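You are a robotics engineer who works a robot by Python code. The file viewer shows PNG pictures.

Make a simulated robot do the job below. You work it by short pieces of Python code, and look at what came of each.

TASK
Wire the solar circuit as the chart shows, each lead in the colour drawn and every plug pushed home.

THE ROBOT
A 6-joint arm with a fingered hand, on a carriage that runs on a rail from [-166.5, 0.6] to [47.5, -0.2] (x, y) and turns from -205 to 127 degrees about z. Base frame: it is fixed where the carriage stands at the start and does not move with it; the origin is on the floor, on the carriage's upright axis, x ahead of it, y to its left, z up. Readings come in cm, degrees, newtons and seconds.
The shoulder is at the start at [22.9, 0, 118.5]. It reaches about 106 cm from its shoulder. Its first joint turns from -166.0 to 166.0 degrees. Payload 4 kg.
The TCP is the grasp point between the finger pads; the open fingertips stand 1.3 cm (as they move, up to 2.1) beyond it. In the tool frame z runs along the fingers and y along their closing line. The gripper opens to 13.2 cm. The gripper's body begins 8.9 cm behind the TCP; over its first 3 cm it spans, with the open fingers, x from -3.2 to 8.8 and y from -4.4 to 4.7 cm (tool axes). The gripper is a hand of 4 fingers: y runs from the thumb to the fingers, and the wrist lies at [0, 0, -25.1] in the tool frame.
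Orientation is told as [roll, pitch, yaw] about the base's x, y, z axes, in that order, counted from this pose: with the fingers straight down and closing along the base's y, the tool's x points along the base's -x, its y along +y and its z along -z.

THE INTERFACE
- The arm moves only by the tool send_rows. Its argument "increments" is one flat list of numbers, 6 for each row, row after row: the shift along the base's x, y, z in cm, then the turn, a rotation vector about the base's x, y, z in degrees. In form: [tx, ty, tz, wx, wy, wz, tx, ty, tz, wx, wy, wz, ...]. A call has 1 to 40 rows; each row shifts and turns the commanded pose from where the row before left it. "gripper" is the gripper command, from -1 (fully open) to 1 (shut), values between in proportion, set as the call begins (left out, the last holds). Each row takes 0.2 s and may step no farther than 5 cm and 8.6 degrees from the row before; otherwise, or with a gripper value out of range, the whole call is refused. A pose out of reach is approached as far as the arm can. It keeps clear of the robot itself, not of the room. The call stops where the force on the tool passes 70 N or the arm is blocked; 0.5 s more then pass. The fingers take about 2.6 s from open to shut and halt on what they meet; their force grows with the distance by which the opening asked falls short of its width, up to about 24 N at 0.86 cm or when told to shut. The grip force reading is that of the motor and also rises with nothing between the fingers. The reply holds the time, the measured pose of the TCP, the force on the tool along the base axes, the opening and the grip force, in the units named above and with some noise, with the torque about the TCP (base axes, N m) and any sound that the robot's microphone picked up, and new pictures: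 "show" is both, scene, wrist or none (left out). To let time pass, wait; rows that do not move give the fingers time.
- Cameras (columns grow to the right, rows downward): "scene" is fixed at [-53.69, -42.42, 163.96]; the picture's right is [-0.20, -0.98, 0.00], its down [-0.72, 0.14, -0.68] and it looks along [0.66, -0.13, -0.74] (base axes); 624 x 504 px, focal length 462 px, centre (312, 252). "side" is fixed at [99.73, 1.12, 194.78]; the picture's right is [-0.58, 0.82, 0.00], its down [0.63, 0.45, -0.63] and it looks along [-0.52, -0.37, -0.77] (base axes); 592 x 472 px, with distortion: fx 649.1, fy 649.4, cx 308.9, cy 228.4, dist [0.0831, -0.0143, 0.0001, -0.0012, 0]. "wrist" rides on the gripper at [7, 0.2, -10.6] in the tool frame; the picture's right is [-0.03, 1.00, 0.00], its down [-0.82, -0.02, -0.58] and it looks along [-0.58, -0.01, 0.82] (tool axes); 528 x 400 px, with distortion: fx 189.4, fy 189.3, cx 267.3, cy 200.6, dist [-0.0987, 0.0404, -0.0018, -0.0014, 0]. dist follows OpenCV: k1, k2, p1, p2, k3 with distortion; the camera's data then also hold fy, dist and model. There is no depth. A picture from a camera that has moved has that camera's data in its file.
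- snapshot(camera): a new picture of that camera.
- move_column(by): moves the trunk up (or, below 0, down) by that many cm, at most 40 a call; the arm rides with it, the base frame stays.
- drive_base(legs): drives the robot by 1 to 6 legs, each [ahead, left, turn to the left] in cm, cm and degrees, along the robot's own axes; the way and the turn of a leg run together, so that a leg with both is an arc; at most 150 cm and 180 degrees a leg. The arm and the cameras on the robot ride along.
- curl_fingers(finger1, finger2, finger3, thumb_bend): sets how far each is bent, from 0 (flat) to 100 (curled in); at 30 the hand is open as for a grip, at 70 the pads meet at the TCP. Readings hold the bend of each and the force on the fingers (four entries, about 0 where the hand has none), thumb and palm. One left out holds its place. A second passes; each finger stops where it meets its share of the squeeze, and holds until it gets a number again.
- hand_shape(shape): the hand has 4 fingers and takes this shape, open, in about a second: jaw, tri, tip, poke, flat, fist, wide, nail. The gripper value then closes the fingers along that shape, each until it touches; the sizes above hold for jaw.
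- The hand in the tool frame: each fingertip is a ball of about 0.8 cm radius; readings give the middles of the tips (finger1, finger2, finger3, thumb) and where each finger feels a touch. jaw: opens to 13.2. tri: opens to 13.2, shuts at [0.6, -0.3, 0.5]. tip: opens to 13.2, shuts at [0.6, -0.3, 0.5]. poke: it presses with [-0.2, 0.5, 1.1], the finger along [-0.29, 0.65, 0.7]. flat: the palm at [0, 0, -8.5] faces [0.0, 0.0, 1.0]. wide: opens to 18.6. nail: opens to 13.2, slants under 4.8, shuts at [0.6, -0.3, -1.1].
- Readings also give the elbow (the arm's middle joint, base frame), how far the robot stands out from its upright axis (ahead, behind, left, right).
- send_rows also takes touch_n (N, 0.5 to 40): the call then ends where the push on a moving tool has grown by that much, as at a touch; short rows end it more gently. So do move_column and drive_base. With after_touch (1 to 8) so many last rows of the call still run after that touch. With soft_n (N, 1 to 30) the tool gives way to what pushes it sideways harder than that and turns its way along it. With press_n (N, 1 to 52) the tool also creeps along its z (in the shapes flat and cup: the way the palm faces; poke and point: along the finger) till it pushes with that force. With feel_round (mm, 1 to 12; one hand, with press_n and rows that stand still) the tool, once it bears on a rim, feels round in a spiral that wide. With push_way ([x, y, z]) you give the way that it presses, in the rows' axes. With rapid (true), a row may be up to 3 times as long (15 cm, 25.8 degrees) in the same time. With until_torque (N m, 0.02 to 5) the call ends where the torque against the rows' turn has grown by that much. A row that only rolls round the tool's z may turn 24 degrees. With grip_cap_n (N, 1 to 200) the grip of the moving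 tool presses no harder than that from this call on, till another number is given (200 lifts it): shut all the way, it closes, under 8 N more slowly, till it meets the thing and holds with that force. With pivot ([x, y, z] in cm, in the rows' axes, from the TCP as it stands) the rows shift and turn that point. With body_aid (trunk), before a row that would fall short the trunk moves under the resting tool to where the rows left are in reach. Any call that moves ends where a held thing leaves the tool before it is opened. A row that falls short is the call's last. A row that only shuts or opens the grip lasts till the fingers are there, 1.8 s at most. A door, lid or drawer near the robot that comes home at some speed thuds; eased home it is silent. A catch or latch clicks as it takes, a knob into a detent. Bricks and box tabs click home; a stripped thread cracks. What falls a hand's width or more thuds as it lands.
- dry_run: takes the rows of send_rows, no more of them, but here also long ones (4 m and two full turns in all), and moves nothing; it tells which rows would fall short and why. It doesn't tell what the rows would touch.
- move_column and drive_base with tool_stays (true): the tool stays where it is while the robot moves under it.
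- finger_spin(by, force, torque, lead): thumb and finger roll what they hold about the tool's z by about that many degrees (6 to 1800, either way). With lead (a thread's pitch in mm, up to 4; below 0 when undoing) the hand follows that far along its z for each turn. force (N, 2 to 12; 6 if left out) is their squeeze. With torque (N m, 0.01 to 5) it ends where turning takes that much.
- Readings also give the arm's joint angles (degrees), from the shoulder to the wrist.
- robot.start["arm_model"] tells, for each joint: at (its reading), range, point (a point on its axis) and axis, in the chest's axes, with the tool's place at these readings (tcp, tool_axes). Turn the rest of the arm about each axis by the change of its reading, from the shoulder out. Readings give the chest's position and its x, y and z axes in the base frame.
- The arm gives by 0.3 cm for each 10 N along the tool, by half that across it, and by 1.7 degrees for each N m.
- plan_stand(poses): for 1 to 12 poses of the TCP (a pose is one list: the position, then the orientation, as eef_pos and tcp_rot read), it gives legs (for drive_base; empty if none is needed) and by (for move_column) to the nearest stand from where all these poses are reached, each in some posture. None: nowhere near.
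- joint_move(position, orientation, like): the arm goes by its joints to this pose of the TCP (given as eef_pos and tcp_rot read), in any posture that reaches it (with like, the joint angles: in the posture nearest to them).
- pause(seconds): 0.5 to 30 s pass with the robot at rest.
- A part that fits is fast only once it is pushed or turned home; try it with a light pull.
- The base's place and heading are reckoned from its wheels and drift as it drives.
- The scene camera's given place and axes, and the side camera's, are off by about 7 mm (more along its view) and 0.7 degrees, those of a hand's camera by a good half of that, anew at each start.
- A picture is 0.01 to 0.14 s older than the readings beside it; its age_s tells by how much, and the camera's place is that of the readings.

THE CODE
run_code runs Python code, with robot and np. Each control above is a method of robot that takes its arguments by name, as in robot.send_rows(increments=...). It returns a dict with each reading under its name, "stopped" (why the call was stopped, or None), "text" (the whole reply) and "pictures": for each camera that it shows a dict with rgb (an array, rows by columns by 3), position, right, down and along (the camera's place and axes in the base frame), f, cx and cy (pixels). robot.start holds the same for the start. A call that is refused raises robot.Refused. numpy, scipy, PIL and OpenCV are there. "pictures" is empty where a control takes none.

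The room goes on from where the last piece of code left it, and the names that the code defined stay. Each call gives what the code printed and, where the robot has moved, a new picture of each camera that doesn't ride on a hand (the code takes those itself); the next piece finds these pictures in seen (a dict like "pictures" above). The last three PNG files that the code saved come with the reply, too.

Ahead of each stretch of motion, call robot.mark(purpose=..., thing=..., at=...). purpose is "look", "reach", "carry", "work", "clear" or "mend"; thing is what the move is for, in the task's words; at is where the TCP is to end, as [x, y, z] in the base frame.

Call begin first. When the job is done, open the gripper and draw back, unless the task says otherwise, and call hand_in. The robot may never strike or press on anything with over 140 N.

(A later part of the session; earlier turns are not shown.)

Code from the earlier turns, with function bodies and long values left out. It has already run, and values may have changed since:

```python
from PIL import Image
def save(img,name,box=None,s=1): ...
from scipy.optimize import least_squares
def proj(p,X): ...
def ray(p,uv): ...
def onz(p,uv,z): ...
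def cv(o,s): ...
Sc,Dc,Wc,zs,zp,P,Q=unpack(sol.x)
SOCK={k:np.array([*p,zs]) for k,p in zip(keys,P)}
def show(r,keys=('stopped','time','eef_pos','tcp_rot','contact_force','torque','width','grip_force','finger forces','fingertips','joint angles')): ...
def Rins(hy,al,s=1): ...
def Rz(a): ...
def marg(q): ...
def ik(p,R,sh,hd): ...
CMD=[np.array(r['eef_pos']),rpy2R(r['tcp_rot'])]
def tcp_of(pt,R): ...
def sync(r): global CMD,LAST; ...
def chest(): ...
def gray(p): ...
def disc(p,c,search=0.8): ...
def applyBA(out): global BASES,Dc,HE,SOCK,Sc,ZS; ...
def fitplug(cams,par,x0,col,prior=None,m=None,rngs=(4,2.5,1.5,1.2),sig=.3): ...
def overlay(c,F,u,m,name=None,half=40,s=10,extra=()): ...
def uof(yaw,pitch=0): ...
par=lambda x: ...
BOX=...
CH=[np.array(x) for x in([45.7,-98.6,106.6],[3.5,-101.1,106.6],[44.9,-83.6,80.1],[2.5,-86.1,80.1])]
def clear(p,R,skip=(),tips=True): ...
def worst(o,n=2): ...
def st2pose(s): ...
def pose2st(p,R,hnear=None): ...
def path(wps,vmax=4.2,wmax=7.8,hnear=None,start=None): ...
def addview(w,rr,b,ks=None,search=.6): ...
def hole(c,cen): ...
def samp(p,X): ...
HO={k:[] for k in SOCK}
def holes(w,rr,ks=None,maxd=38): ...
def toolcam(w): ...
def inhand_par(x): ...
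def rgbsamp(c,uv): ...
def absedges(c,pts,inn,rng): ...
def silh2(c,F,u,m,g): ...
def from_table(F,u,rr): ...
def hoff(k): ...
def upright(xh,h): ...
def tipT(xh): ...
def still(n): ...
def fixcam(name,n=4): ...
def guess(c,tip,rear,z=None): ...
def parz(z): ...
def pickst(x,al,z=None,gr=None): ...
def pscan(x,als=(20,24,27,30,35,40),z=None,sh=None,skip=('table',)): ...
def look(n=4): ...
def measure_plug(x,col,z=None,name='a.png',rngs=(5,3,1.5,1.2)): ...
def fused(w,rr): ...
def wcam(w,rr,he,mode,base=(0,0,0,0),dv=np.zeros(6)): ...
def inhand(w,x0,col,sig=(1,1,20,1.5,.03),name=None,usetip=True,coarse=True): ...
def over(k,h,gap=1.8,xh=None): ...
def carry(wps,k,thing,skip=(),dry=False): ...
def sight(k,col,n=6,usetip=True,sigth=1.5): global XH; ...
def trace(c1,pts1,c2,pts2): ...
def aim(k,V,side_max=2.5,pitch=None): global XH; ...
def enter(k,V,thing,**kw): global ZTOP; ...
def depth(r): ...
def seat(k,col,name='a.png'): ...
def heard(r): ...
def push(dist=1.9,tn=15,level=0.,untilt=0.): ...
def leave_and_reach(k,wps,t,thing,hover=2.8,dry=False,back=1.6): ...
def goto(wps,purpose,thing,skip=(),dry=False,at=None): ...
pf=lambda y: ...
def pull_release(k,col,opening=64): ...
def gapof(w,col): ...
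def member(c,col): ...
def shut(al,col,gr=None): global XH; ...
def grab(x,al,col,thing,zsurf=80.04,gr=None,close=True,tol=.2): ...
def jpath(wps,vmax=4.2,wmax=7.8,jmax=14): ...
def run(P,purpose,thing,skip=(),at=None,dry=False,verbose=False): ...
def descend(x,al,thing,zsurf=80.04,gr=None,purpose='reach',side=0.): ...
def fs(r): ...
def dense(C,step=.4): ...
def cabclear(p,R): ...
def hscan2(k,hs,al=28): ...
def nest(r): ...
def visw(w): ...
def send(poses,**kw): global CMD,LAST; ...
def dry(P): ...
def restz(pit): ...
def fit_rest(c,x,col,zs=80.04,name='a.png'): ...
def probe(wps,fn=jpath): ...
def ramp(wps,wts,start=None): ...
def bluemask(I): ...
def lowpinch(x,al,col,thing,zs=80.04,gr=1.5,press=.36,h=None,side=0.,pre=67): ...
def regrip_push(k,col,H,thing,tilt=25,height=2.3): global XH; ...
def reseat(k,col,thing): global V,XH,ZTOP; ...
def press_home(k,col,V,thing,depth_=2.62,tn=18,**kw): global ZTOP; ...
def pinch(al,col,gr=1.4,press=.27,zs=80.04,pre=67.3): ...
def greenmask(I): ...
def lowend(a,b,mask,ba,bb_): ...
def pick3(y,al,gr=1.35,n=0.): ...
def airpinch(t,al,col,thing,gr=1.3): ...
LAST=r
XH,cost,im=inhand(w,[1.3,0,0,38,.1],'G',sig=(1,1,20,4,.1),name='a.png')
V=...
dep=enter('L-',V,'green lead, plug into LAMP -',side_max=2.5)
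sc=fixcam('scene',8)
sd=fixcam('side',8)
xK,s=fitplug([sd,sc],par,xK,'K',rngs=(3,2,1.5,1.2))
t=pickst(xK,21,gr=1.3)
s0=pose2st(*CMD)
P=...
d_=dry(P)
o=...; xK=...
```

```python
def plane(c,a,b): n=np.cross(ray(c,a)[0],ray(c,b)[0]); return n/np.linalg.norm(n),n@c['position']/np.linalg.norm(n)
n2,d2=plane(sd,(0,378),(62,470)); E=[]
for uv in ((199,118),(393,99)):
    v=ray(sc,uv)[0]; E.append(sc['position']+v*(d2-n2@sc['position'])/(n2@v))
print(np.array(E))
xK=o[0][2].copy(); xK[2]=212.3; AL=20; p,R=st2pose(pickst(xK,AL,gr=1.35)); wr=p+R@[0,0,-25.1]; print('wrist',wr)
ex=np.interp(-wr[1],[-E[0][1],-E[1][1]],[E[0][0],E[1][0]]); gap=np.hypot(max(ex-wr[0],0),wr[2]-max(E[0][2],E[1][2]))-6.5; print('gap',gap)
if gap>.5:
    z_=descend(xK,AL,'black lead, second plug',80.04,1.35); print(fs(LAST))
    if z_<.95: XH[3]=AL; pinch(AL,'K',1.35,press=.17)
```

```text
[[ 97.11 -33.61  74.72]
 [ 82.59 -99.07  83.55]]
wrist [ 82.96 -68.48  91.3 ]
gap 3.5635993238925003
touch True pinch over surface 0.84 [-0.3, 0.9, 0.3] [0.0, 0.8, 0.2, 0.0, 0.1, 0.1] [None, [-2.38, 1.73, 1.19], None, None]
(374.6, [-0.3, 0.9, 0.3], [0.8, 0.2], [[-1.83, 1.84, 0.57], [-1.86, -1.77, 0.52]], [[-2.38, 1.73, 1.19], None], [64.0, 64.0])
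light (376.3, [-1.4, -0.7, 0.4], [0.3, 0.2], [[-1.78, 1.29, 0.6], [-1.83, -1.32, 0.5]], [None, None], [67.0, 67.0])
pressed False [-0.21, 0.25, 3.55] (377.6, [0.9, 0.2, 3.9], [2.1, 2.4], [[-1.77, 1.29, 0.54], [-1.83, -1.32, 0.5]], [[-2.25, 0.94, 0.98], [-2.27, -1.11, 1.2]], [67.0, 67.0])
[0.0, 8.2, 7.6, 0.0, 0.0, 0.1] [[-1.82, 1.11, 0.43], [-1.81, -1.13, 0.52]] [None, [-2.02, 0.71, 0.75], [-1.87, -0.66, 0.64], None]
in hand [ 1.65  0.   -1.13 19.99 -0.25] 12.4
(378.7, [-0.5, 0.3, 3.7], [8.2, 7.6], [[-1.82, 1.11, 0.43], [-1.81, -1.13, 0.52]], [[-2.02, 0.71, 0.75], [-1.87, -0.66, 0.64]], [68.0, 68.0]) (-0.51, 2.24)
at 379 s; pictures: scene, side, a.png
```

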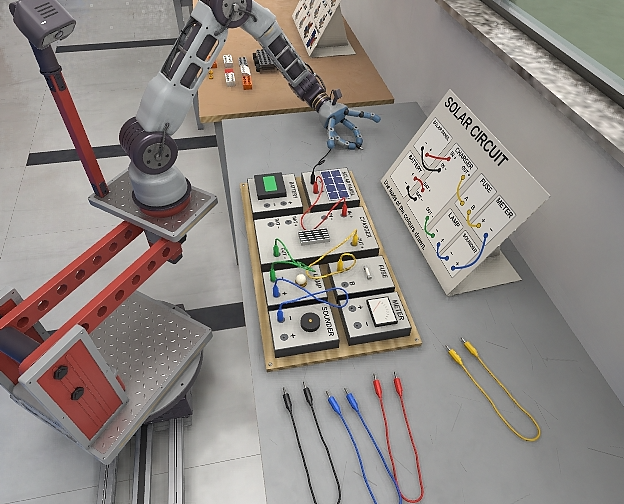

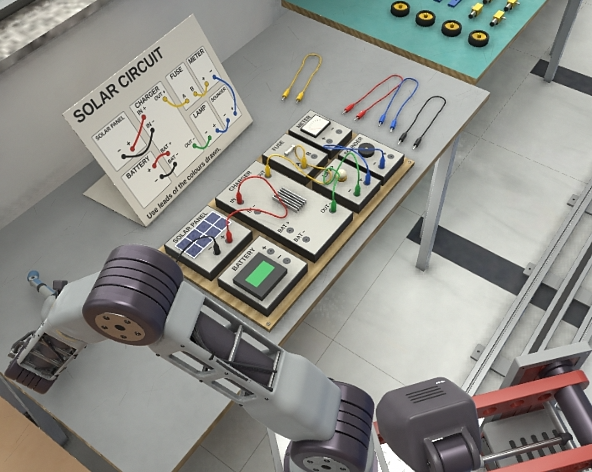

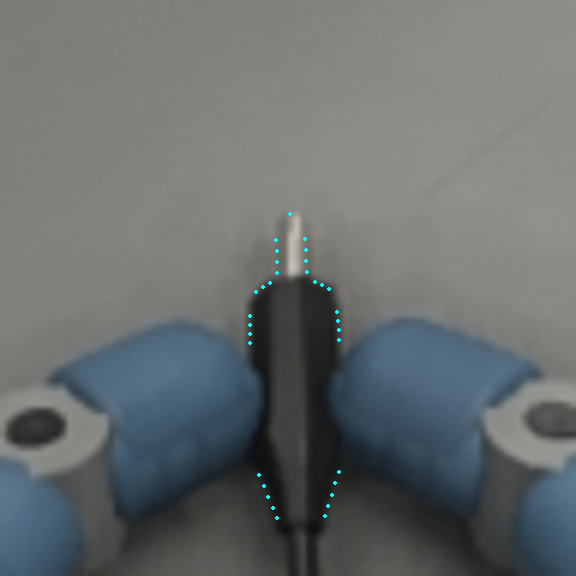

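```python
def repinch(fwd,al,col,thing,gr=1.3,down=.02):
    s=pose2st(*CMD); u=uof(s[3]); c0=[CMD[0].copy(),CMD[1].copy()]
    robot.mark(purpose='reach',thing=thing,at=list(map(float,c0[0]+u*fwd)))
    r=robot.curl_fingers(finger2=66.3,finger3=66.3); globals()['LAST']=r; print(fs(r))
    r=send([(c0[0]+[0,0,.2],c0[1]),(c0[0]+u*fwd+[0,0,.2],c0[1]),(c0[0]+u*fwd-[0,0,down],c0[1])]+[(c0[0]+u*fwd-[0,0,down],c0[1])]*2); print(r.get('mean force'),fs(r))
    shut(al,col,gr); print(fs(LAST),nest(LAST))
repinch(.35,20,'K','black lead, second plug',down=.04)
```

```text
(379.7, [1.4, 0.3, 4.6], [2.1, 2.2], [[-1.82, 1.9, 0.55], [-1.76, -1.94, 0.59]], [[-2.41, 1.76, 1.31], [-2.33, -1.83, 1.38]], [64.0, 63.0])
None (380.7, [-0.6, 0.1, -0.1], [0.0, 0.1], [[-1.86, 1.45, 0.47], [-1.85, -1.38, 0.47]], [None, None], [66.0, 66.0])
[0.0, 7.0, 6.6, 0.1, 0.1, 0.1] [[-1.85, 1.06, 0.34], [-1.85, -1.06, 0.38]] [None, [-1.98, 0.58, 0.49], [-2.19, -0.55, 0.51], None]
in hand [ 1.31 -0.02 -1.94 19.9  -0.25] 17.9
(381.5, [0.2, -0.9, 1.0], [7.0, 6.6], [[-1.85, 1.06, 0.34], [-1.85, -1.06, 0.38]], [[-1.98, 0.58, 0.49], [-2.19, -0.55, 0.51]], [69.0, 69.0]) (-0.58, 2.12)
at 382 s; pictures: scene, side, a.png
```

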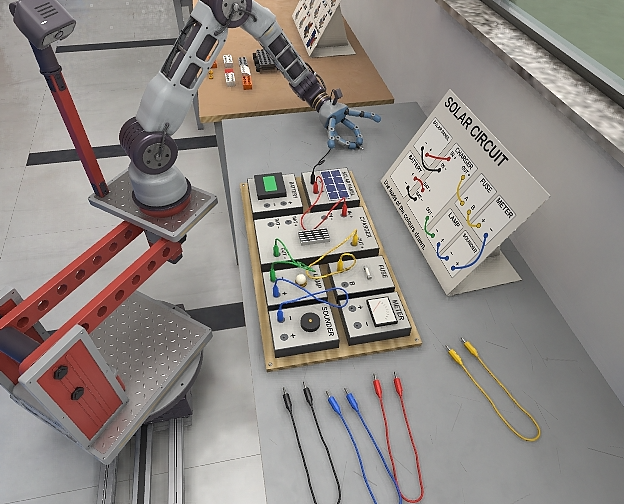

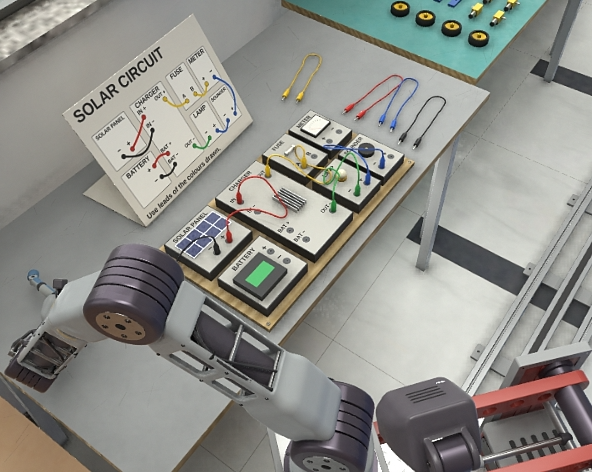

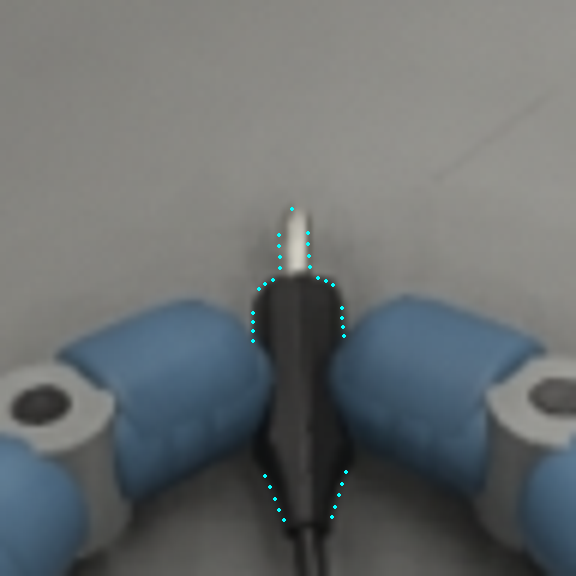

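```python
c0=[CMD[0].copy(),CMD[1].copy()]; r=robot.curl_fingers(finger2=67.3,finger3=67.3); LAST=r; print(fs(r))
def pressdown(target=4.3,first=.15):
    d=first
    for i in range(3):
        r=send([(CMD[0]-[0,0,d],CMD[1])]*3); f=r['mean force'][2] if r.get('mean force') else r['contact_force'][2]; ff=sum(r['finger forces'][1:3]); print('press',round(d,2),f,r['finger forces'][1:3])
        if f>target-1.2: break
        d=float(np.clip((target-f)/35,.04,.12))
pressdown(); shut(20,'K',1.3); print(fs(LAST),nest(LAST))
```

```text
(382.8, [0.2, 1.2, 0.2], [0.2, 0.1], [[-1.82, 1.41, 0.52], [-1.81, -1.27, 0.48]], [None, None], [67.0, 67.0])
press 0.15 0.77 [2.4, 1.9]
press 0.1 1.54 [4.6, 1.4]
press 0.08 2.1 [1.6, 0.5]
[0.1, 9.1, 6.9, 0.0, 0.0, 0.1] [[-1.74, 1.11, 0.45], [-1.8, -1.24, 0.49]] [None, [-1.99, 0.55, 0.66], [-1.84, -0.63, 0.46], None]
in hand [ 1.49 -0.08 -7.   20.14 -0.25] 12.0
(387.6, [-1.0, 0.5, 3.4], [9.1, 6.9], [[-1.74, 1.11, 0.45], [-1.8, -1.24, 0.49]], [[-1.99, 0.55, 0.66], [-1.84, -0.63, 0.46]], [68.0, 68.0]) (-0.34, 2.35)
at 388 s; pictures: scene, side, a.png
```

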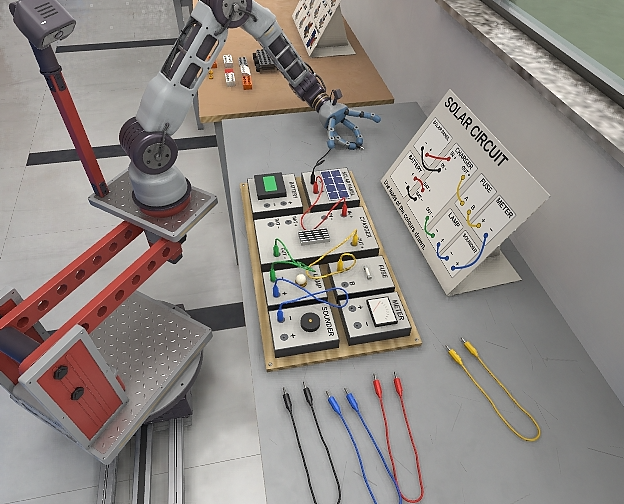

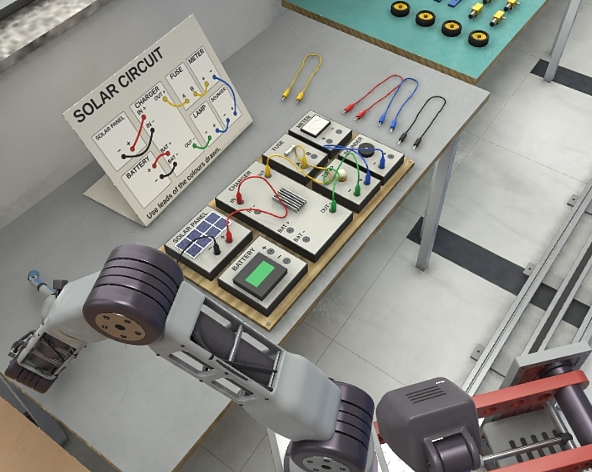

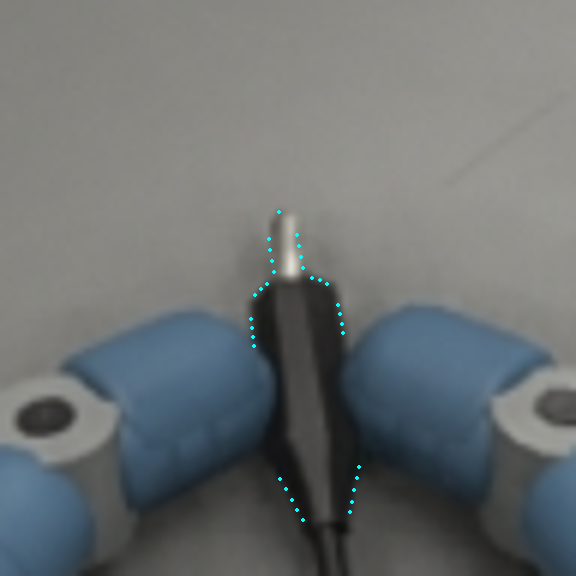

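```python
XH=np.array([1.45,-.06,-6,21,-.25]); s0=pose2st(*CMD,hnear=212); tI=over('IN-',86,1.6); print(tI)
P=jpath([[s0[0]-.5,s0[1]+.2,s0[2]+3.5,s0[3]-2,s0[4]+5],[53,-76,96,175,-42],[38,-68,100,115,0],[tI[0]+.8,tI[1],tI[2]+6,88,tI[4]-2],tI],vmax=4.5,wmax=8.2); d_=dry(P); print(d_)
if d_==['every row is in reach'] and run(P,'carry','black lead, plug for CHARGER IN -'):
    print(fs(LAST),nest(LAST)); V=sight('IN-','K',n=2,sigth=2.5)
```

```text
[ 29.81 -63.27  88.86  86.    21.  ]
['every row is in reach']
rows 22 margin 14.0 max step 9.0 min|J5| 42.0 end [  95   10  113   21   42 -145] [('plug S+', 2.1), ('table', 3.0), ('sink', 3.0)]
{'time': 392.4, 'stopped': None, 'contact_force': [-0.2, -0.9, -0.2], 'grip_force': 6.6, 'joint angles': [94.9, 10.0, 0.0, 113.6, 20.2, 42.0, -144.2]}
(392.4, [-0.2, -0.9, -0.2], [6.9, 6.9], [[-1.75, 0.89, 0.47], [-1.8, -1.24, 0.49]], [[-1.9, 0.48, 0.52], [-1.9, -0.68, 0.46]], [69.0, 68.0]) (-0.26, 2.13)
in hand [ 1.45 -0.06 -6.   21.   -0.25] -> [ 1.57 -0.1  -5.13 14.61 -0.27] 13.6 disc None
at 393 s; pictures: scene, side, a.png, b.png
```

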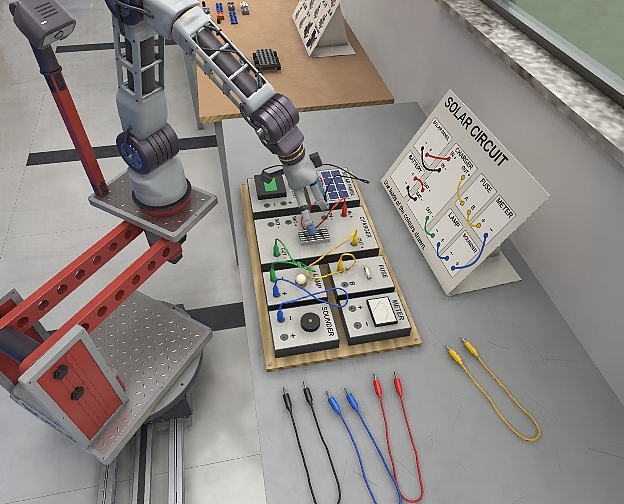

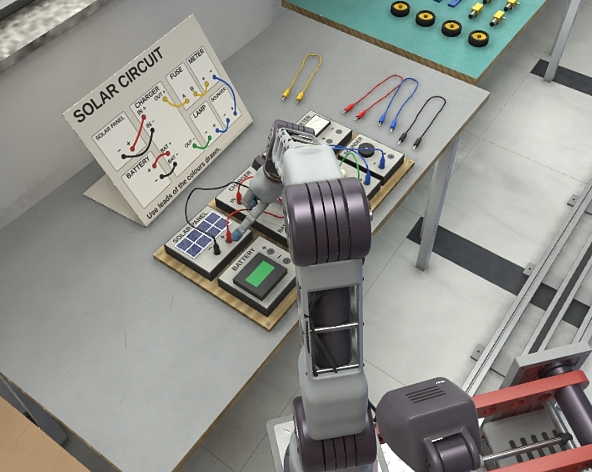

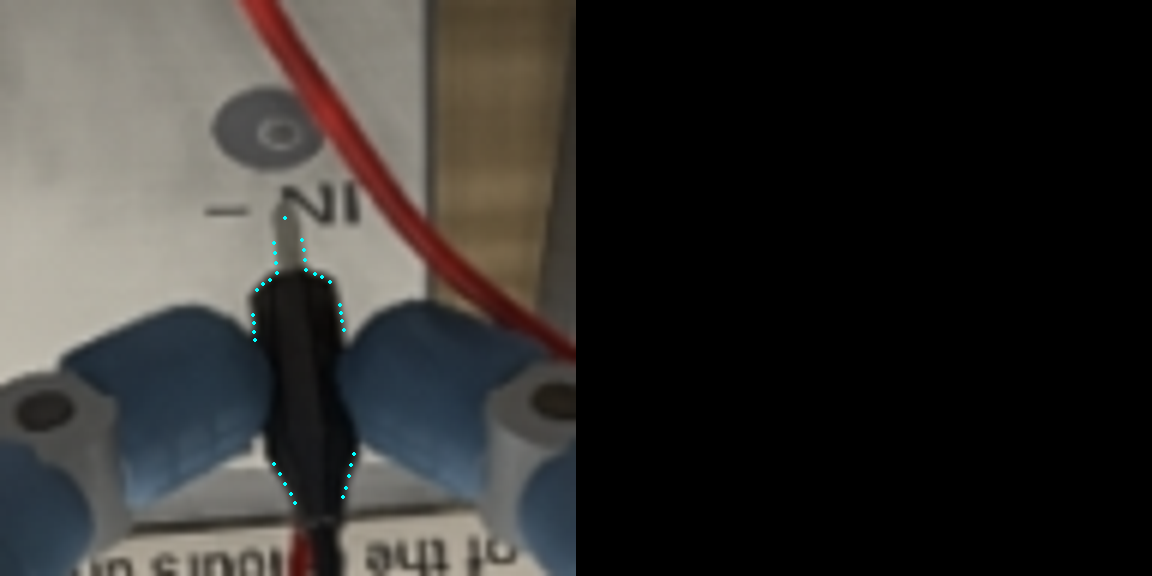

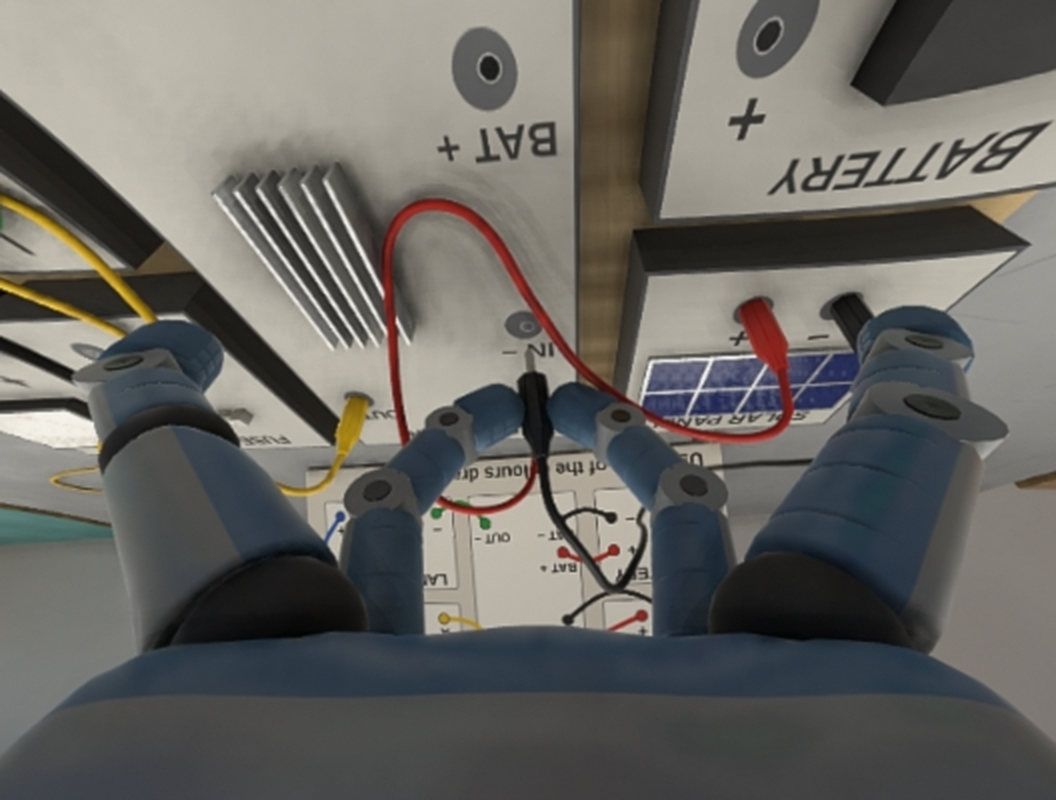

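```python
ct=toolcam(V['w']); F,u,m=inhand_par(V['xh']); u0=proj(ct,F+u*.2)[0]; o_=np.array([int(u0[0]-48),int(u0[1]-48)]); f6=cv(o_,6)
tip,rear,hol=f6(284,204),f6(321,521),f6(279.5,132)
def res_(y):
    F,u,m=inhand_par(y); return np.r_[(proj(ct,F+u*1.6)[0]-tip)/.4,(proj(ct,F-u*3.29)[0]-rear)/[.4,.8],(y[4]+.25)/.03,(y[3]-20)/2]
y=least_squares(res_,[1.5,-.1,-6,20,-.25]).x; print(y)
x2,cost,im=inhand(V['w'],y,'K',sig=(.05,.05,2,1,.02),coarse=False,usetip=False,name='a.png'); print(x2,cost)
Hp=onz(V['c'],hol,ZS)[0]; print('hole',Hp,Hp-SOCK['IN-'],hoff('IN-'))
d=disc(V['c'],SOCK['CB+']); print('CB+',None if d is None else d[0]-SOCK['CB+'])
V['xh']=(y+x2)/2; V['d']=(Hp-hoff('IN-'),.02,.82,40); V['q']=0
```

```text
[ 1.51 -0.11 -5.32 21.36 -0.25]
[ 1.47 -0.11 -4.97 19.46 -0.27] 17.115084041857628
hole [ 29.38 -63.24  84.23] [0.13 0.17 0.  ] [ 0.17 -0.09  0.  ]
CB+ [-0.02  0.18  0.  ]
at 393 s; pictures: a.png
```

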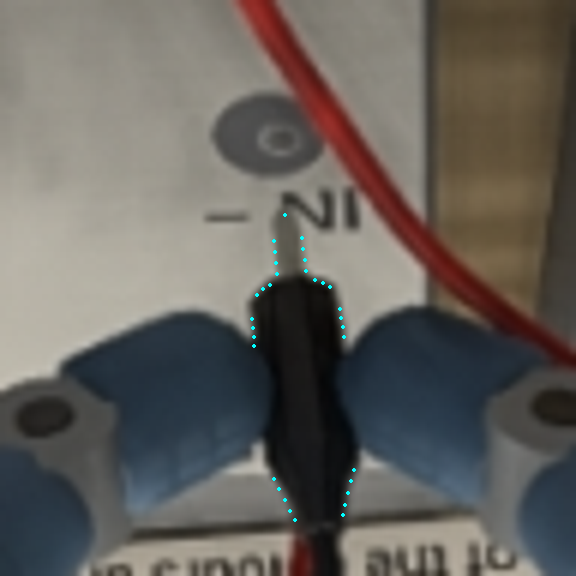

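```python
dep=enter('IN-',V,'black lead, plug into CHARGER IN -',side_max=4); print(fs(LAST))
w,c=look(1); save(w['rgb'],'b.png',(200,140,340,280),6)
if dep>.35:
    r=push(2.6-dep,18,level=.8); print(fs(r)); x2,F=seat('IN-','K')
    if heard(r) and F[2]<.25: ok=pull_release('IN-','K')
```

```text
shift [-0.29  0.03 -1.46] turn [ 0.05 -4.01  0.01]
depth 0.66 stopped True F [0.6, 0.1, -1.2] fingers [0.0, 6.6, 6.6, 0.0, 0.0, 0.0] []
(395.6, [0.6, 0.1, -1.2], [6.6, 6.6], [[-1.75, 0.89, 0.47], [-1.8, -1.24, 0.49]], [[-1.9, 0.5, 0.47], [-1.9, -0.72, 0.49]], [69.0, 68.0])
depth 1.94 stopped False F [2.0, 1.2, 12.8] fingers [0.1, 10.8, 9.0, 0.1, 0.1, 0.1] ['heard: snap']
None
(397.5, [2.0, 1.2, 12.8], [10.8, 9.0], [[-1.78, 1.1, 0.44], [-1.83, -1.11, 0.33]], [[-1.93, 0.47, 0.55], [-1.87, -0.55, 0.37]], [69.0, 69.0])
in hand [ 1.45 -0.07 -1.02 23.13 -0.24] body front [ 0.15 -0.07 -0.34]
pull [-0.55, 2.54, -2.71] []
in hand [ 1.53 -0.15 -1.69 19.03 -0.27] body front [ 0.12 -0.22 -0.15]
released [0.1, 0.0, 0.1, 0.0, 0.0, 0.1]
at 400 s; pictures: scene, side, b.png, a.png
```

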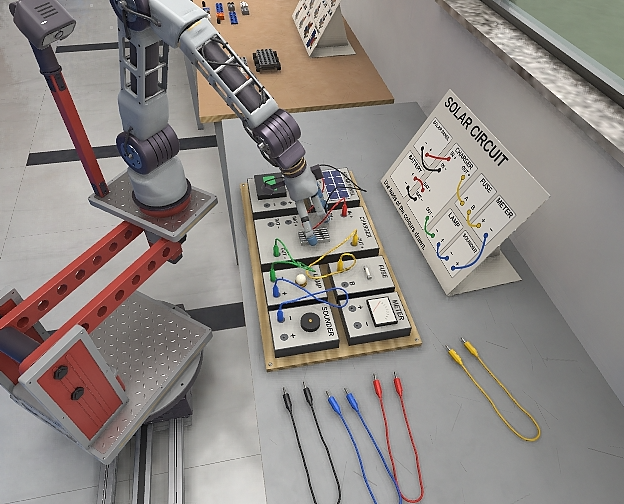

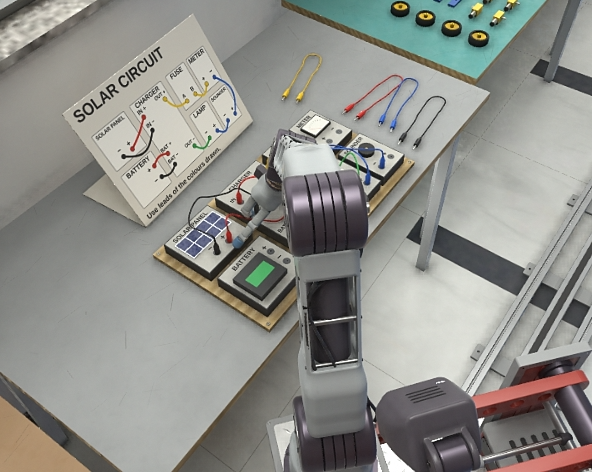

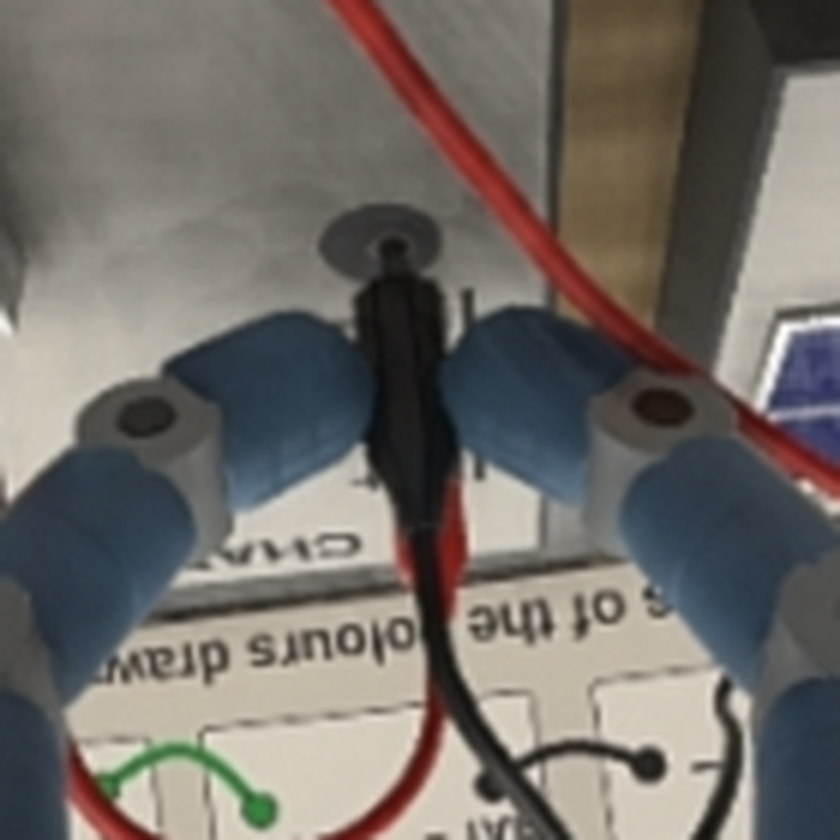

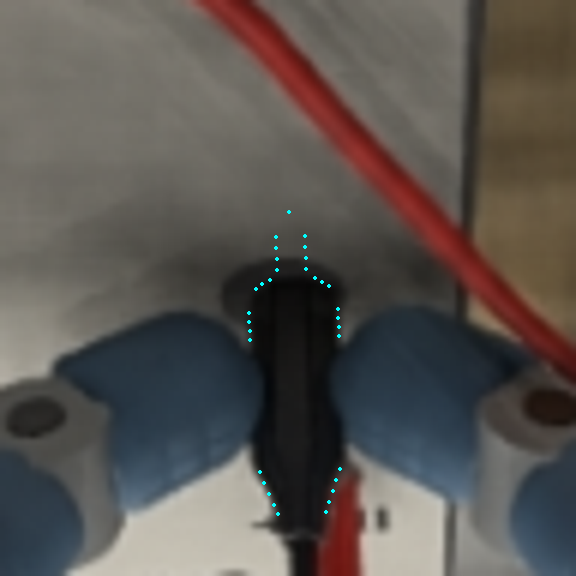

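```python
sc=fixcam('scene',8); sd=fixcam('side',8); save(sc['rgb'],'a.png',(240,230,560,504),4); save(sd['rgb'],'b.png',(250,30,470,230),5)
XP={}
for nm,col,tip,yaw in (('K1','K',(-12.3,-46.3),6),('K2','K',(-11.8,-50.3),6),('B1','B',(-14.5,-54.4),15),('B2','B',(-14.6,-57.8),15),('R1','R',(-12.9,-64.3),-5),('R2','R',(-13.2,-68.4),-5),('Y1','Y',(-9.7,-80.8),15),('Y2','Y',(-8.5,-84.7),15)):
    x0=np.r_[np.array(tip)-uof(yaw)[:2]*1.6,yaw]; x,s=fitplug([sc,sd],par,x0,col,rngs=(3,2,1.5,1.2)); XP[nm]=x; print(nm,x,round(s.cost,1))
sh0,hd0=chest()
def qat(st,dx):
    q=[q for q in ik(*st2pose(np.array(st,float)),sh0+[dx,0,0],hd0) if q[4]>0]
    return '      --        ' if not q else '%4d%4d%4d%5d|%3d'%(q[0][1],q[0][2],q[0][4],q[0][5],marg(q[0]))
DX=(-55,-65,-75,-85,-95)
for nm in ('K1','B2','R2','Y1','Y2'): print(nm,'  '.join(qat(pickst(XP[nm],20),dx) for dx in DX))
GR=1.3
for k,hs in (('FB',(-70,-55,-40,-20,0,20,60,90,110,125,140,160,180)),('M+',(-40,-20,0,30,60,75,90,110,130,150,180)),('M-',(-40,0,30,55,70,90,120,150,180)),('N+',(-40,0,30,60,90,110,125,140,180))):
    for hy in hs:
        R=Rins(hy,20); p=tcp_of(SOCK[k]+[0,0,GR],R); print(k,'%4d'%hy,'  '.join(qat([*(SOCK[k]+[0,0,GR]),hy,20],dx) for dx in DX[1:4]),worst(clear(p,R,skip=('modules','table','board',k))))
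```

```text
K1 [-13.32 -46.63   6.89] 30.6
K2 [-12.91 -50.64   5.83] 20.7
B1 [-15.64 -54.79  17.99] 16.2
B2 [-15.67 -58.31  14.42] 15.7
R1 [-13.94 -64.21  -3.12] 18.2
R2 [-14.32 -68.25  -5.44] 13.9
Y1 [-10.41 -81.07  16.05] 18.5
Y2 [ -9.35 -84.97  15.09] 13.9
K1   37 107 101  -75| 13    30 122  93  -75| 21    25 134  85  -76| 12    21 143  78  -77|  3    19 148  73  -78| -1
B2   47  85 111  -68|  3    40 100 102  -68| 12    35 111  94  -68| 20    31 120  87  -67| 26    29 124  81  -66| 22
R2   48  84 102  -54| 12    41  99  93  -57| 21    36 110  86  -59| 28    32 118  79  -61| 28    30 122  73  -61| 24
Y1   73  31 125  -36|-10    61  56 112  -43|  2    55  68 103  -45| 11    52  75  96  -44| 18    51  77  90  -42| 24
Y2       --            67  44 114  -36|  0    60  58 105  -39|  9    57  65  97  -39| 17    55  68  91  -37| 23
FB  -70   23  99  77   85| 37    27  92  79   93| 35    33  82  83  101| 31 [('plug FA', -1.1), ('meter', -0.1)]
FB  -55   22 100  76   75| 38    27  93  79   83| 35    33  81  84   90| 30 [('plug FA', -0.0), ('meter', 0.4)]
FB  -40   21 102  73   64| 41    26  94  78   72| 36    33  82  83   78| 31 [('plug FA', 1.1), ('meter', 2.2)]
FB  -20   18 106  69   50| 40    24  97  74   58| 40    31  85  80   64| 34 [('fuse', 1.5), ('plug FA', 2.4)]
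FB    0   14 112  63   36| 34    21 102  68   43| 44    28  90  75   49| 39 [('lamp', -0.2), ('fuse', 1.2)]
FB   20   10 117  56   21| 29    17 108  62   29| 38    25  96  68   34| 46 [('lamp', -0.7), ('fuse', 1.5)]
FB   60    2 128  39  -16| 18     8 120  45   -5| 26    16 109  51    2| 37 [('plug FA', -0.4), ('sounder', -0.3)]
FB   90   -1 133  29  -62| 13     3 127  33  -43| 19    11 117  38  -30| 29 [('plug FA', -0.6), ('sounder', 2.4)]
FB  110   -1 133  28 -103| 13     2 128  28  -79| 18     8 120  32  -61| 26 [('plug FA', 0.4), ('lamp', 2.2)]
FB  125    0 132  31 -131| 14     2 128  29 -109| 18     8 121  30  -89| 25 [('meter', 0.1), ('lamp', 0.8)]
FB  140    1 130  37 -154| 16     3 127  33 -135| 19     8 120  31 -117| 26 [('lamp', -0.8), ('meter', -0.1)]
FB  160    5 125  45 -177| -5     6 123  40 -163|  8    11 117  38 -148| 23 [('meter', -0.1), ('lamp', 0.3)]
FB  180    9 119  53  163|  8    10 118  49  176| -4    14 112  46 -171|  0 [('fuse', 1.4), ('meter', 1.7)]
M+  -40   18 106  71   59| 40    22 100  75   67| 39    28  90  79   74| 35 [('meter', 0.6), ('plug FA', 1.4)]
M+  -20   15 110  66   45| 36    20 104  71   53| 42    26  94  76   60| 38 [('lamp', -0.8), ('meter', 0.4)]
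M+    0   12 116  60   30| 30    16 109  65   39| 37    23  98  71   46| 43 [('meter', 0.4), ('lamp', 1.6)]
M+   30    5 124  48    6| 22    10 118  54   16| 28    17 108  60   23| 38 [('sounder', -0.3), ('fuse', 0.1)]
M+   60    0 131  36  -27| 15     4 126  41  -11| 20    11 117  47   -2| 29 [('plug FA', -1.2), ('meter', 1.6)]
M+   75   -2 134  31  -50| 12     1 129  35  -30| 17     8 121  41  -18| 25 [('plug FA', -0.2), ('meter', 2.0)]
M+   90   -3 135  28  -79| 11     0 131  30  -54| 15     6 124  35  -37| 22 [('lamp', 2.3), ('meter', 2.3)]
M+  110   -2 134  29 -120| 12     0 132  28  -94| 14     4 126  29  -72| 20 [('lamp', -0.4), ('meter', 1.8)]
M+  130    0 131  36 -153| 15     0 131  32 -132| 15     4 126  30 -111| 20 [('meter', 1.2), ('lamp', 1.2)]
M+  150    3 127  44 -176| -4     3 127  39 -161| 10     6 123  35 -144| 23 [('meter', 0.7), ('sounder', 1.0)]
M+  180    9 119  56  156| 15     9 119  52  168|  3    11 116  48 -179| -7 [('sounder', -0.3), ('meter', 0.4)]
M-  -40   17 107  70   55| 39    20 103  73   64| 41    25  95  77   71| 37 [('meter', 0.7), ('lamp', 2.5)]
M-    0   10 118  58   26| 28    14 112  63   36| 34    20 103  68   43| 43 [('sounder', -0.3), ('meter', 0.4)]
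M-   30    4 126  46    1| 20     8 121  51   12| 25    14 112  57   21| 34 [('meter', 0.7), ('sounder', 0.8)]
M-   55    0 132  36  -27| 14     3 128  41  -11| 18     9 120  47    0| 26 [('meter', 1.3), ('fuse', 1.7)]
M-   70   -2 134  31  -51| 12     0 131  35  -30| 15     6 123  40  -16| 23 [('meter', 1.8), ('plug FA', 2.6)]
M-   90   -3 135  28  -91| 11    -1 133  29  -64| 13     3 127  33  -44| 19 [('meter', 2.4), ('lamp', 2.9)]
M-  120   -1 132  34 -146| 14    -1 133  30 -124| 13     1 129  28 -100| 17 [('meter', 1.6), ('sounder', 1.8)]
M-  150    4 126  46  177| -5     3 128  41 -168|  3     4 125  37 -151| 20 [('sounder', -0.3), ('meter', 0.7)]
M-  180   10 117  58  152| 19     9 120  53  163|  8    10 118  49  175| -3 [('meter', 0.4), ('sounder', 3.1)]
N+  -40    0 131  65   59| 15     4 126  67   71| 20    11 117  70   80| 29 [('plug N-', 1.1), ('plug L+', 1.4)]
N+    0   -7 139  57   33|  7    -1 132  61   46| 14     7 122  65   55| 24 [('sounder', 0.5), ('plug L+', 2.8)]
N+   30  -15 146  49    8|  0    -7 139  54   25|  7     1 129  58   35| 17 [('sounder', 0.8), ('plug N-', 1.7)]
N+   60  -23 151  39  -29| -4   -15 146  45   -2|  0    -5 137  48   11|  9 [('plug L+', -1.2), ('plug N-', -0.4)]
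N+   90  -26 153  33  -92| -6   -22 150  35  -48| -3   -12 143  37  -22|  3 [('plug N-', -0.6), ('plug L+', 2.6)]
N+  110  -24 152  36 -136| -5   -24 151  32  -91| -4   -15 146  31  -56|  0 [('plug N-', 0.4), ('sounder', 2.7)]
N+  125  -21 150  41 -161| -3   -22 151  34 -125| -4   -16 146  29  -88|  0 [('plug N-', 1.3), ('sounder', 2.3)]
N+  140  -17 147  46  179| -7   -20 149  38 -152| -2   -15 146  31 -121|  0 [('sounder', 1.9), ('plug N-', 2.0)]
N+  180   -6 138  57  144|  8    -9 141  51  161|  5    -7 139  45  179| -7 [('sounder', 0.5), ('plug N-', 3.1)]
at 400 s; pictures: a.png, b.png
```

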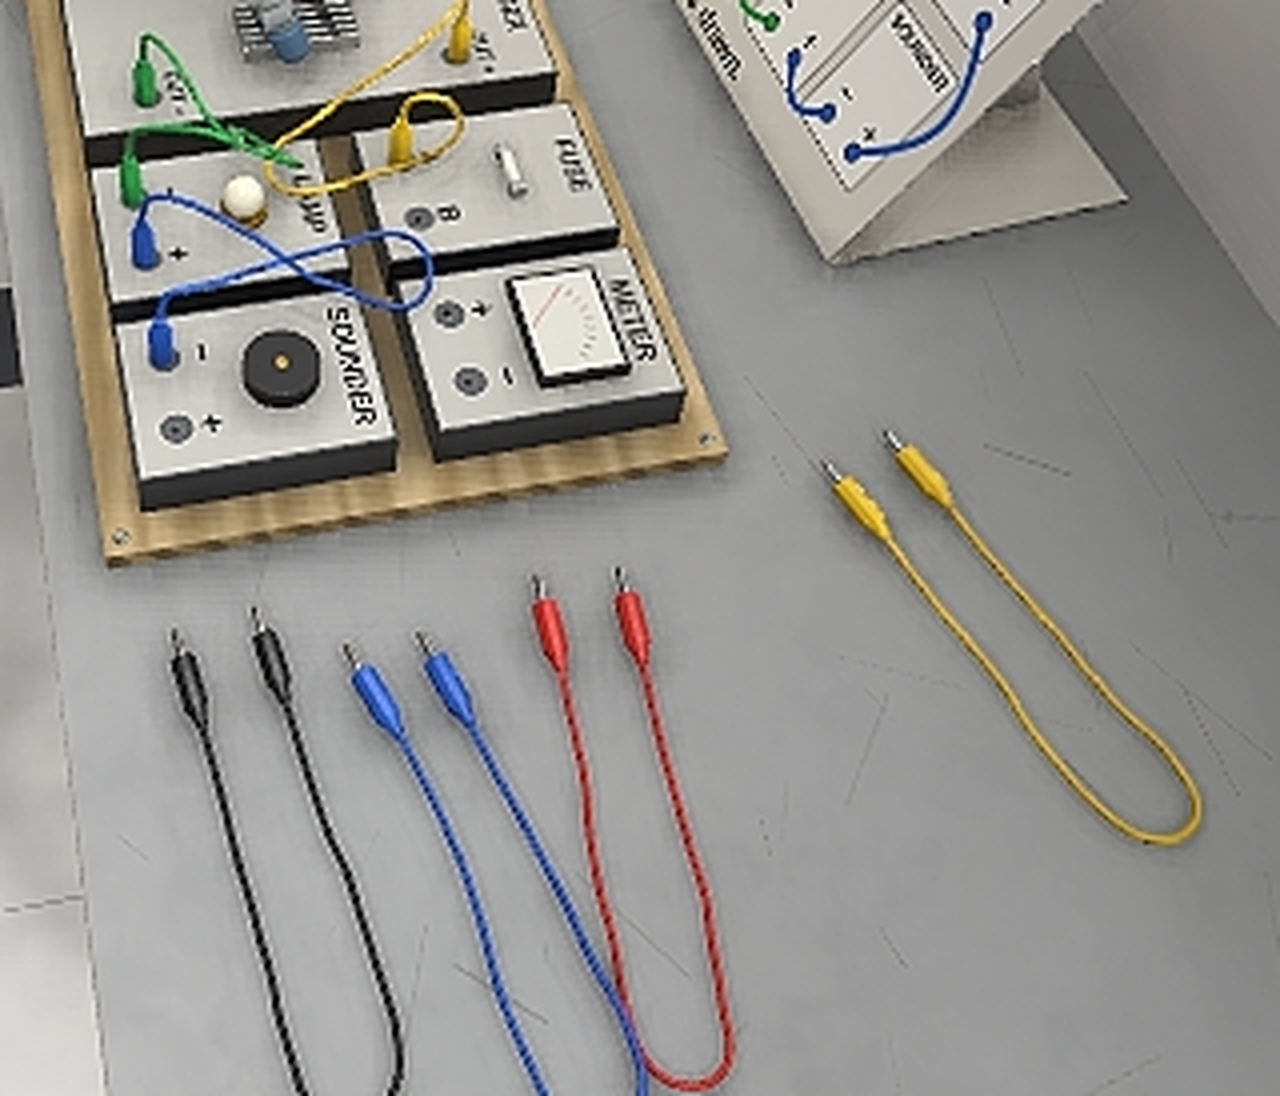

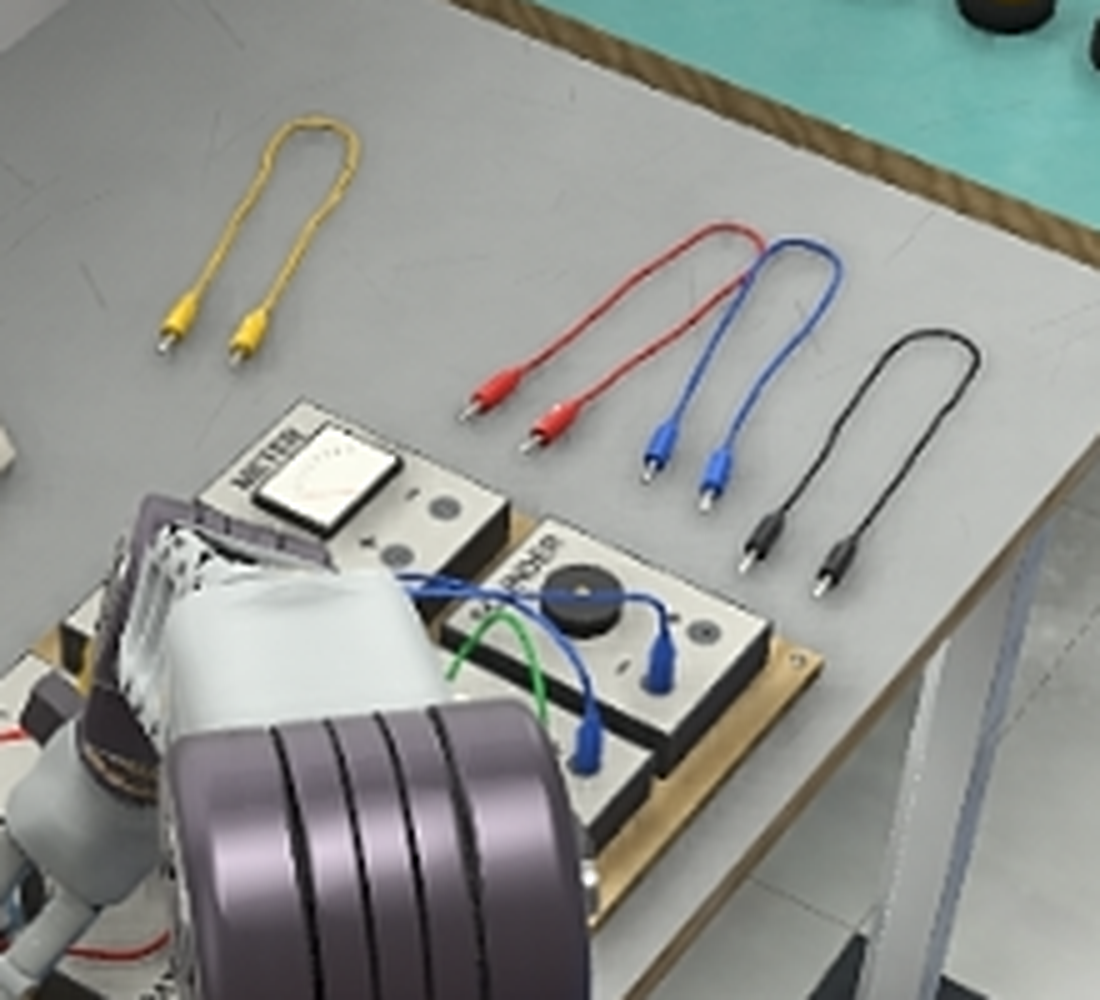

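```python
s0=pose2st(*CMD); print(s0)
P=path([[*(s0[:3]+uof(s0[3])*.8+[0,0,4]),s0[3],s0[4]],[28.8,-62.5,98,80,14],[26,-67,104,55,-5]]); print(dry(P))
tY=pickst(XP['Y1'],20,gr=1.3)
if run(P,'reach','yellow lead 2, first plug',skip=('IN-',),at=st2pose(tY)[0]):
    hd=np.radians(LAST['robot x, y, heading'][2]); leg=lambda d:[float(d*np.cos(hd)),float(-d*np.sin(hd)),0.]
    r=sync(robot.drive_base(legs=[leg(-40)])); show(r,('time','stopped','eef_pos','robot x, y, heading','chest position','joint angles'))
    if not r['stopped']:
        r=sync(robot.drive_base(legs=[leg(-52)],tool_stays=True)); show(r,('time','stopped','eef_pos','robot x, y, heading','chest position','joint angles'))
    print(r['text'][-400:])
    w,c=look(4); save(w['rgb'],'a.png',None,2)
```

```text
[ 29.46 -63.39  85.75  85.88  20.8 ]
['every row is in reach']
rows 9 margin 19.0 max step 9.0 min|J5| 41.0 end [ 88  25  64   0  96 -93] [('sink', 1.9), ('plug S+', 2.3), ('modules', 2.8)]
{'time': 401.8, 'stopped': None, 'contact_force': [-0.1, -0.2, -0.4], 'grip_force': 0.1, 'joint angles': [88.1, 25.1, 0.0, 64.4, -0.3, 95.6, -93.1]}
{'time': 404.4, 'stopped': None, 'eef_pos': [-13.39, -65.26, 104.7], 'robot x, y, heading': [-2.54, -0.18, -40.4], 'chest position': [21.96, -20.68, 88.57], 'joint angles': [88.1, 25.0, 0.0, 64.4, -0.3, 95.5, -93.2]}
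{'time': 415.0, 'stopped': None, 'eef_pos': [-13.13, -65.44, 104.64], 'robot x, y, heading': [-53.52, 0.33, -40.9], 'chest position': [-29.4, -20.63, 88.73], 'joint angles': [31.5, 9.9, 0.0, 86.1, 3.9, 86.9, -36.9]}
, -1.28], [-1.8, 1.86, 0.45], [-1.76, -1.74, 0.5], [1.82, -10.0, -1.4]]
joint angles: [31.5, 9.9, 0.0, 86.1, 3.9, 86.9, -36.9]
elbow: [-25.85, -31.37, 129.79]
trunk travel left (down, up): [-20.0, 42.8]
robot x, y, heading: [-53.52, 0.33, -40.9]
stands out: [102.9, 111.9, 90.4, 98.1]
chest position: [-29.4, -20.63, 88.73]
chest axes: [[0.7587, -0.6515, 0.0], [0.6515, 0.7587, 0.0], [0.0, 0.0, 1.0]]
at 415 s; pictures: scene, side, a.png
```

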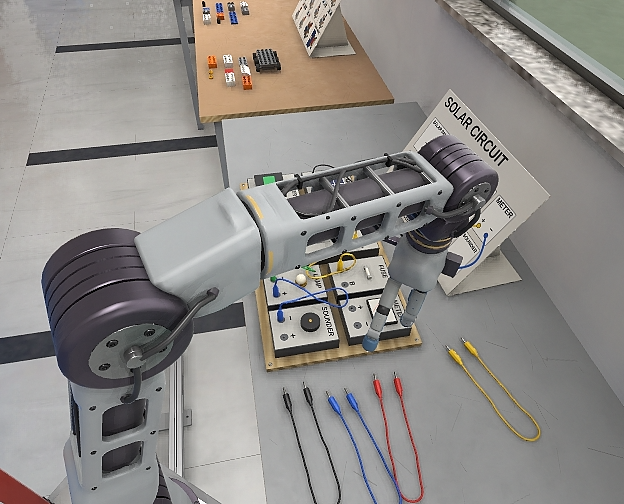

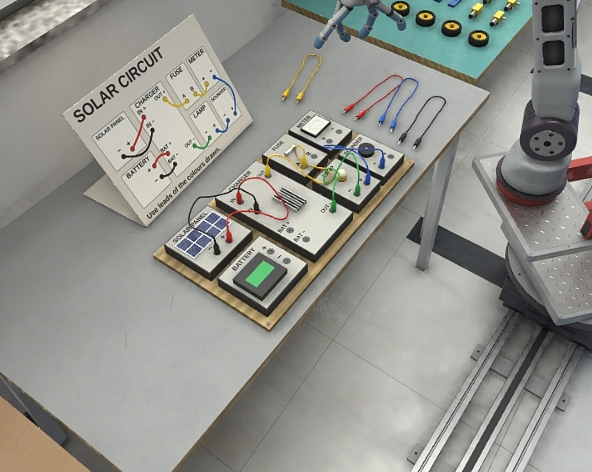

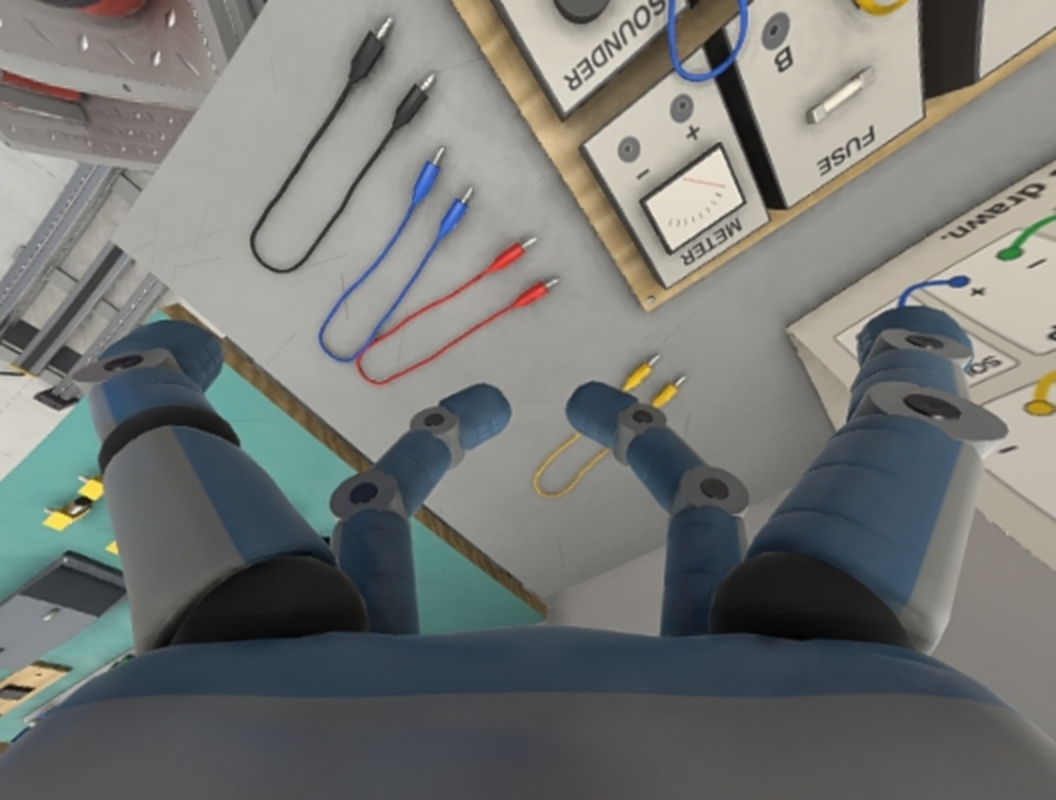

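```python
import copy
W0=dict(SOCK=copy.deepcopy(SOCK),BOX=copy.deepcopy(BOX),CH=np.array(CH).copy(),Sc=copy.deepcopy({k:v for k,v in Sc.items() if k!='rgb'}),Dc=copy.deepcopy({k:v for k,v in Dc.items() if k!='rgb'}),XP=copy.deepcopy(XP))
pairs=[]
for k in ('M-','M+','FB'):
    d=disc(c,SOCK[k],2.2); print(k,None if d is None else (d[0]-SOCK[k],round(d[1],3),round(d[2],3)))
    if d is not None:
        pairs.append((SOCK[k][:2],d[0][:2],1/.05)); o_,q=hole(c,d[0]); print('  hole',o_,round(q,2))
        if q>.55: HO[k].append((o_[0],o_[1],q,np.linalg.norm(d[0]-c['position'])))
m0=np.mean([b-a for a,b,_ in pairs],0)
for nm in ('K1','K2','B1','B2','R1','R2'):
    x,s=fitplug([c],par,XP[nm]+[*m0,0],nm[0],rngs=(4,2.5,1.5,1.2)); print(nm,x-XP[nm],round(s.cost,1)); pairs.append((XP[nm][:2],x[:2],1/.2))
def fitT(pairs,prior=1.):
    c0=np.mean([a for a,_,_ in pairs],0)
    f=lambda x:np.r_[np.concatenate([((Rz(x[2])[:2,:2]@(a-c0))+c0+x[:2]-b)*w_ for a,b,w_ in pairs]),x[2]/prior]
    s=least_squares(f,[0,0,0],loss='soft_l1'); x=s.x; print('T',x,'res',np.round(s.fun,1)); Rm=Rz(x[2]); t=np.r_[c0+x[:2],0]-Rm@np.r_[c0,0]; return Rm,t,x[2]
T=fitT(pairs)
```

```text
M- (array([0. , 0.1, 0. ]), 0.008, 0.816)
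  hole [-0.09  0.12  0.  ] 0.89
M+ (array([0.01, 0.09, 0.  ]), 0.006, 0.818)
  hole [0.13 0.12 0.  ] 0.93
FB (array([0.04, 0.1 , 0.  ]), 0.004, 0.817)
  hole [-0.07  0.12  0.  ] 0.95
K1 [-0.03  0.03 -0.27] 3.8
K2 [0.01 0.07 0.67] 3.3
B1 [0.09 0.11 0.06] 4.1
B2 [ 0.1   0.09 -0.71] 5.0
R1 [0.09 0.06 0.43] 3.2
R2 [0.08 0.06 0.43] 3.2
T [0.02 0.09 0.04] res [ 0.4 -0.2  0.2  0.1 -0.4  0.   0.2  0.3  0.   0.1 -0.4 -0.2 -0.4 -0.1 -0.4  0.1 -0.3  0.1  0. ]
at 415 s; pictures: none, as the robot has not moved
```

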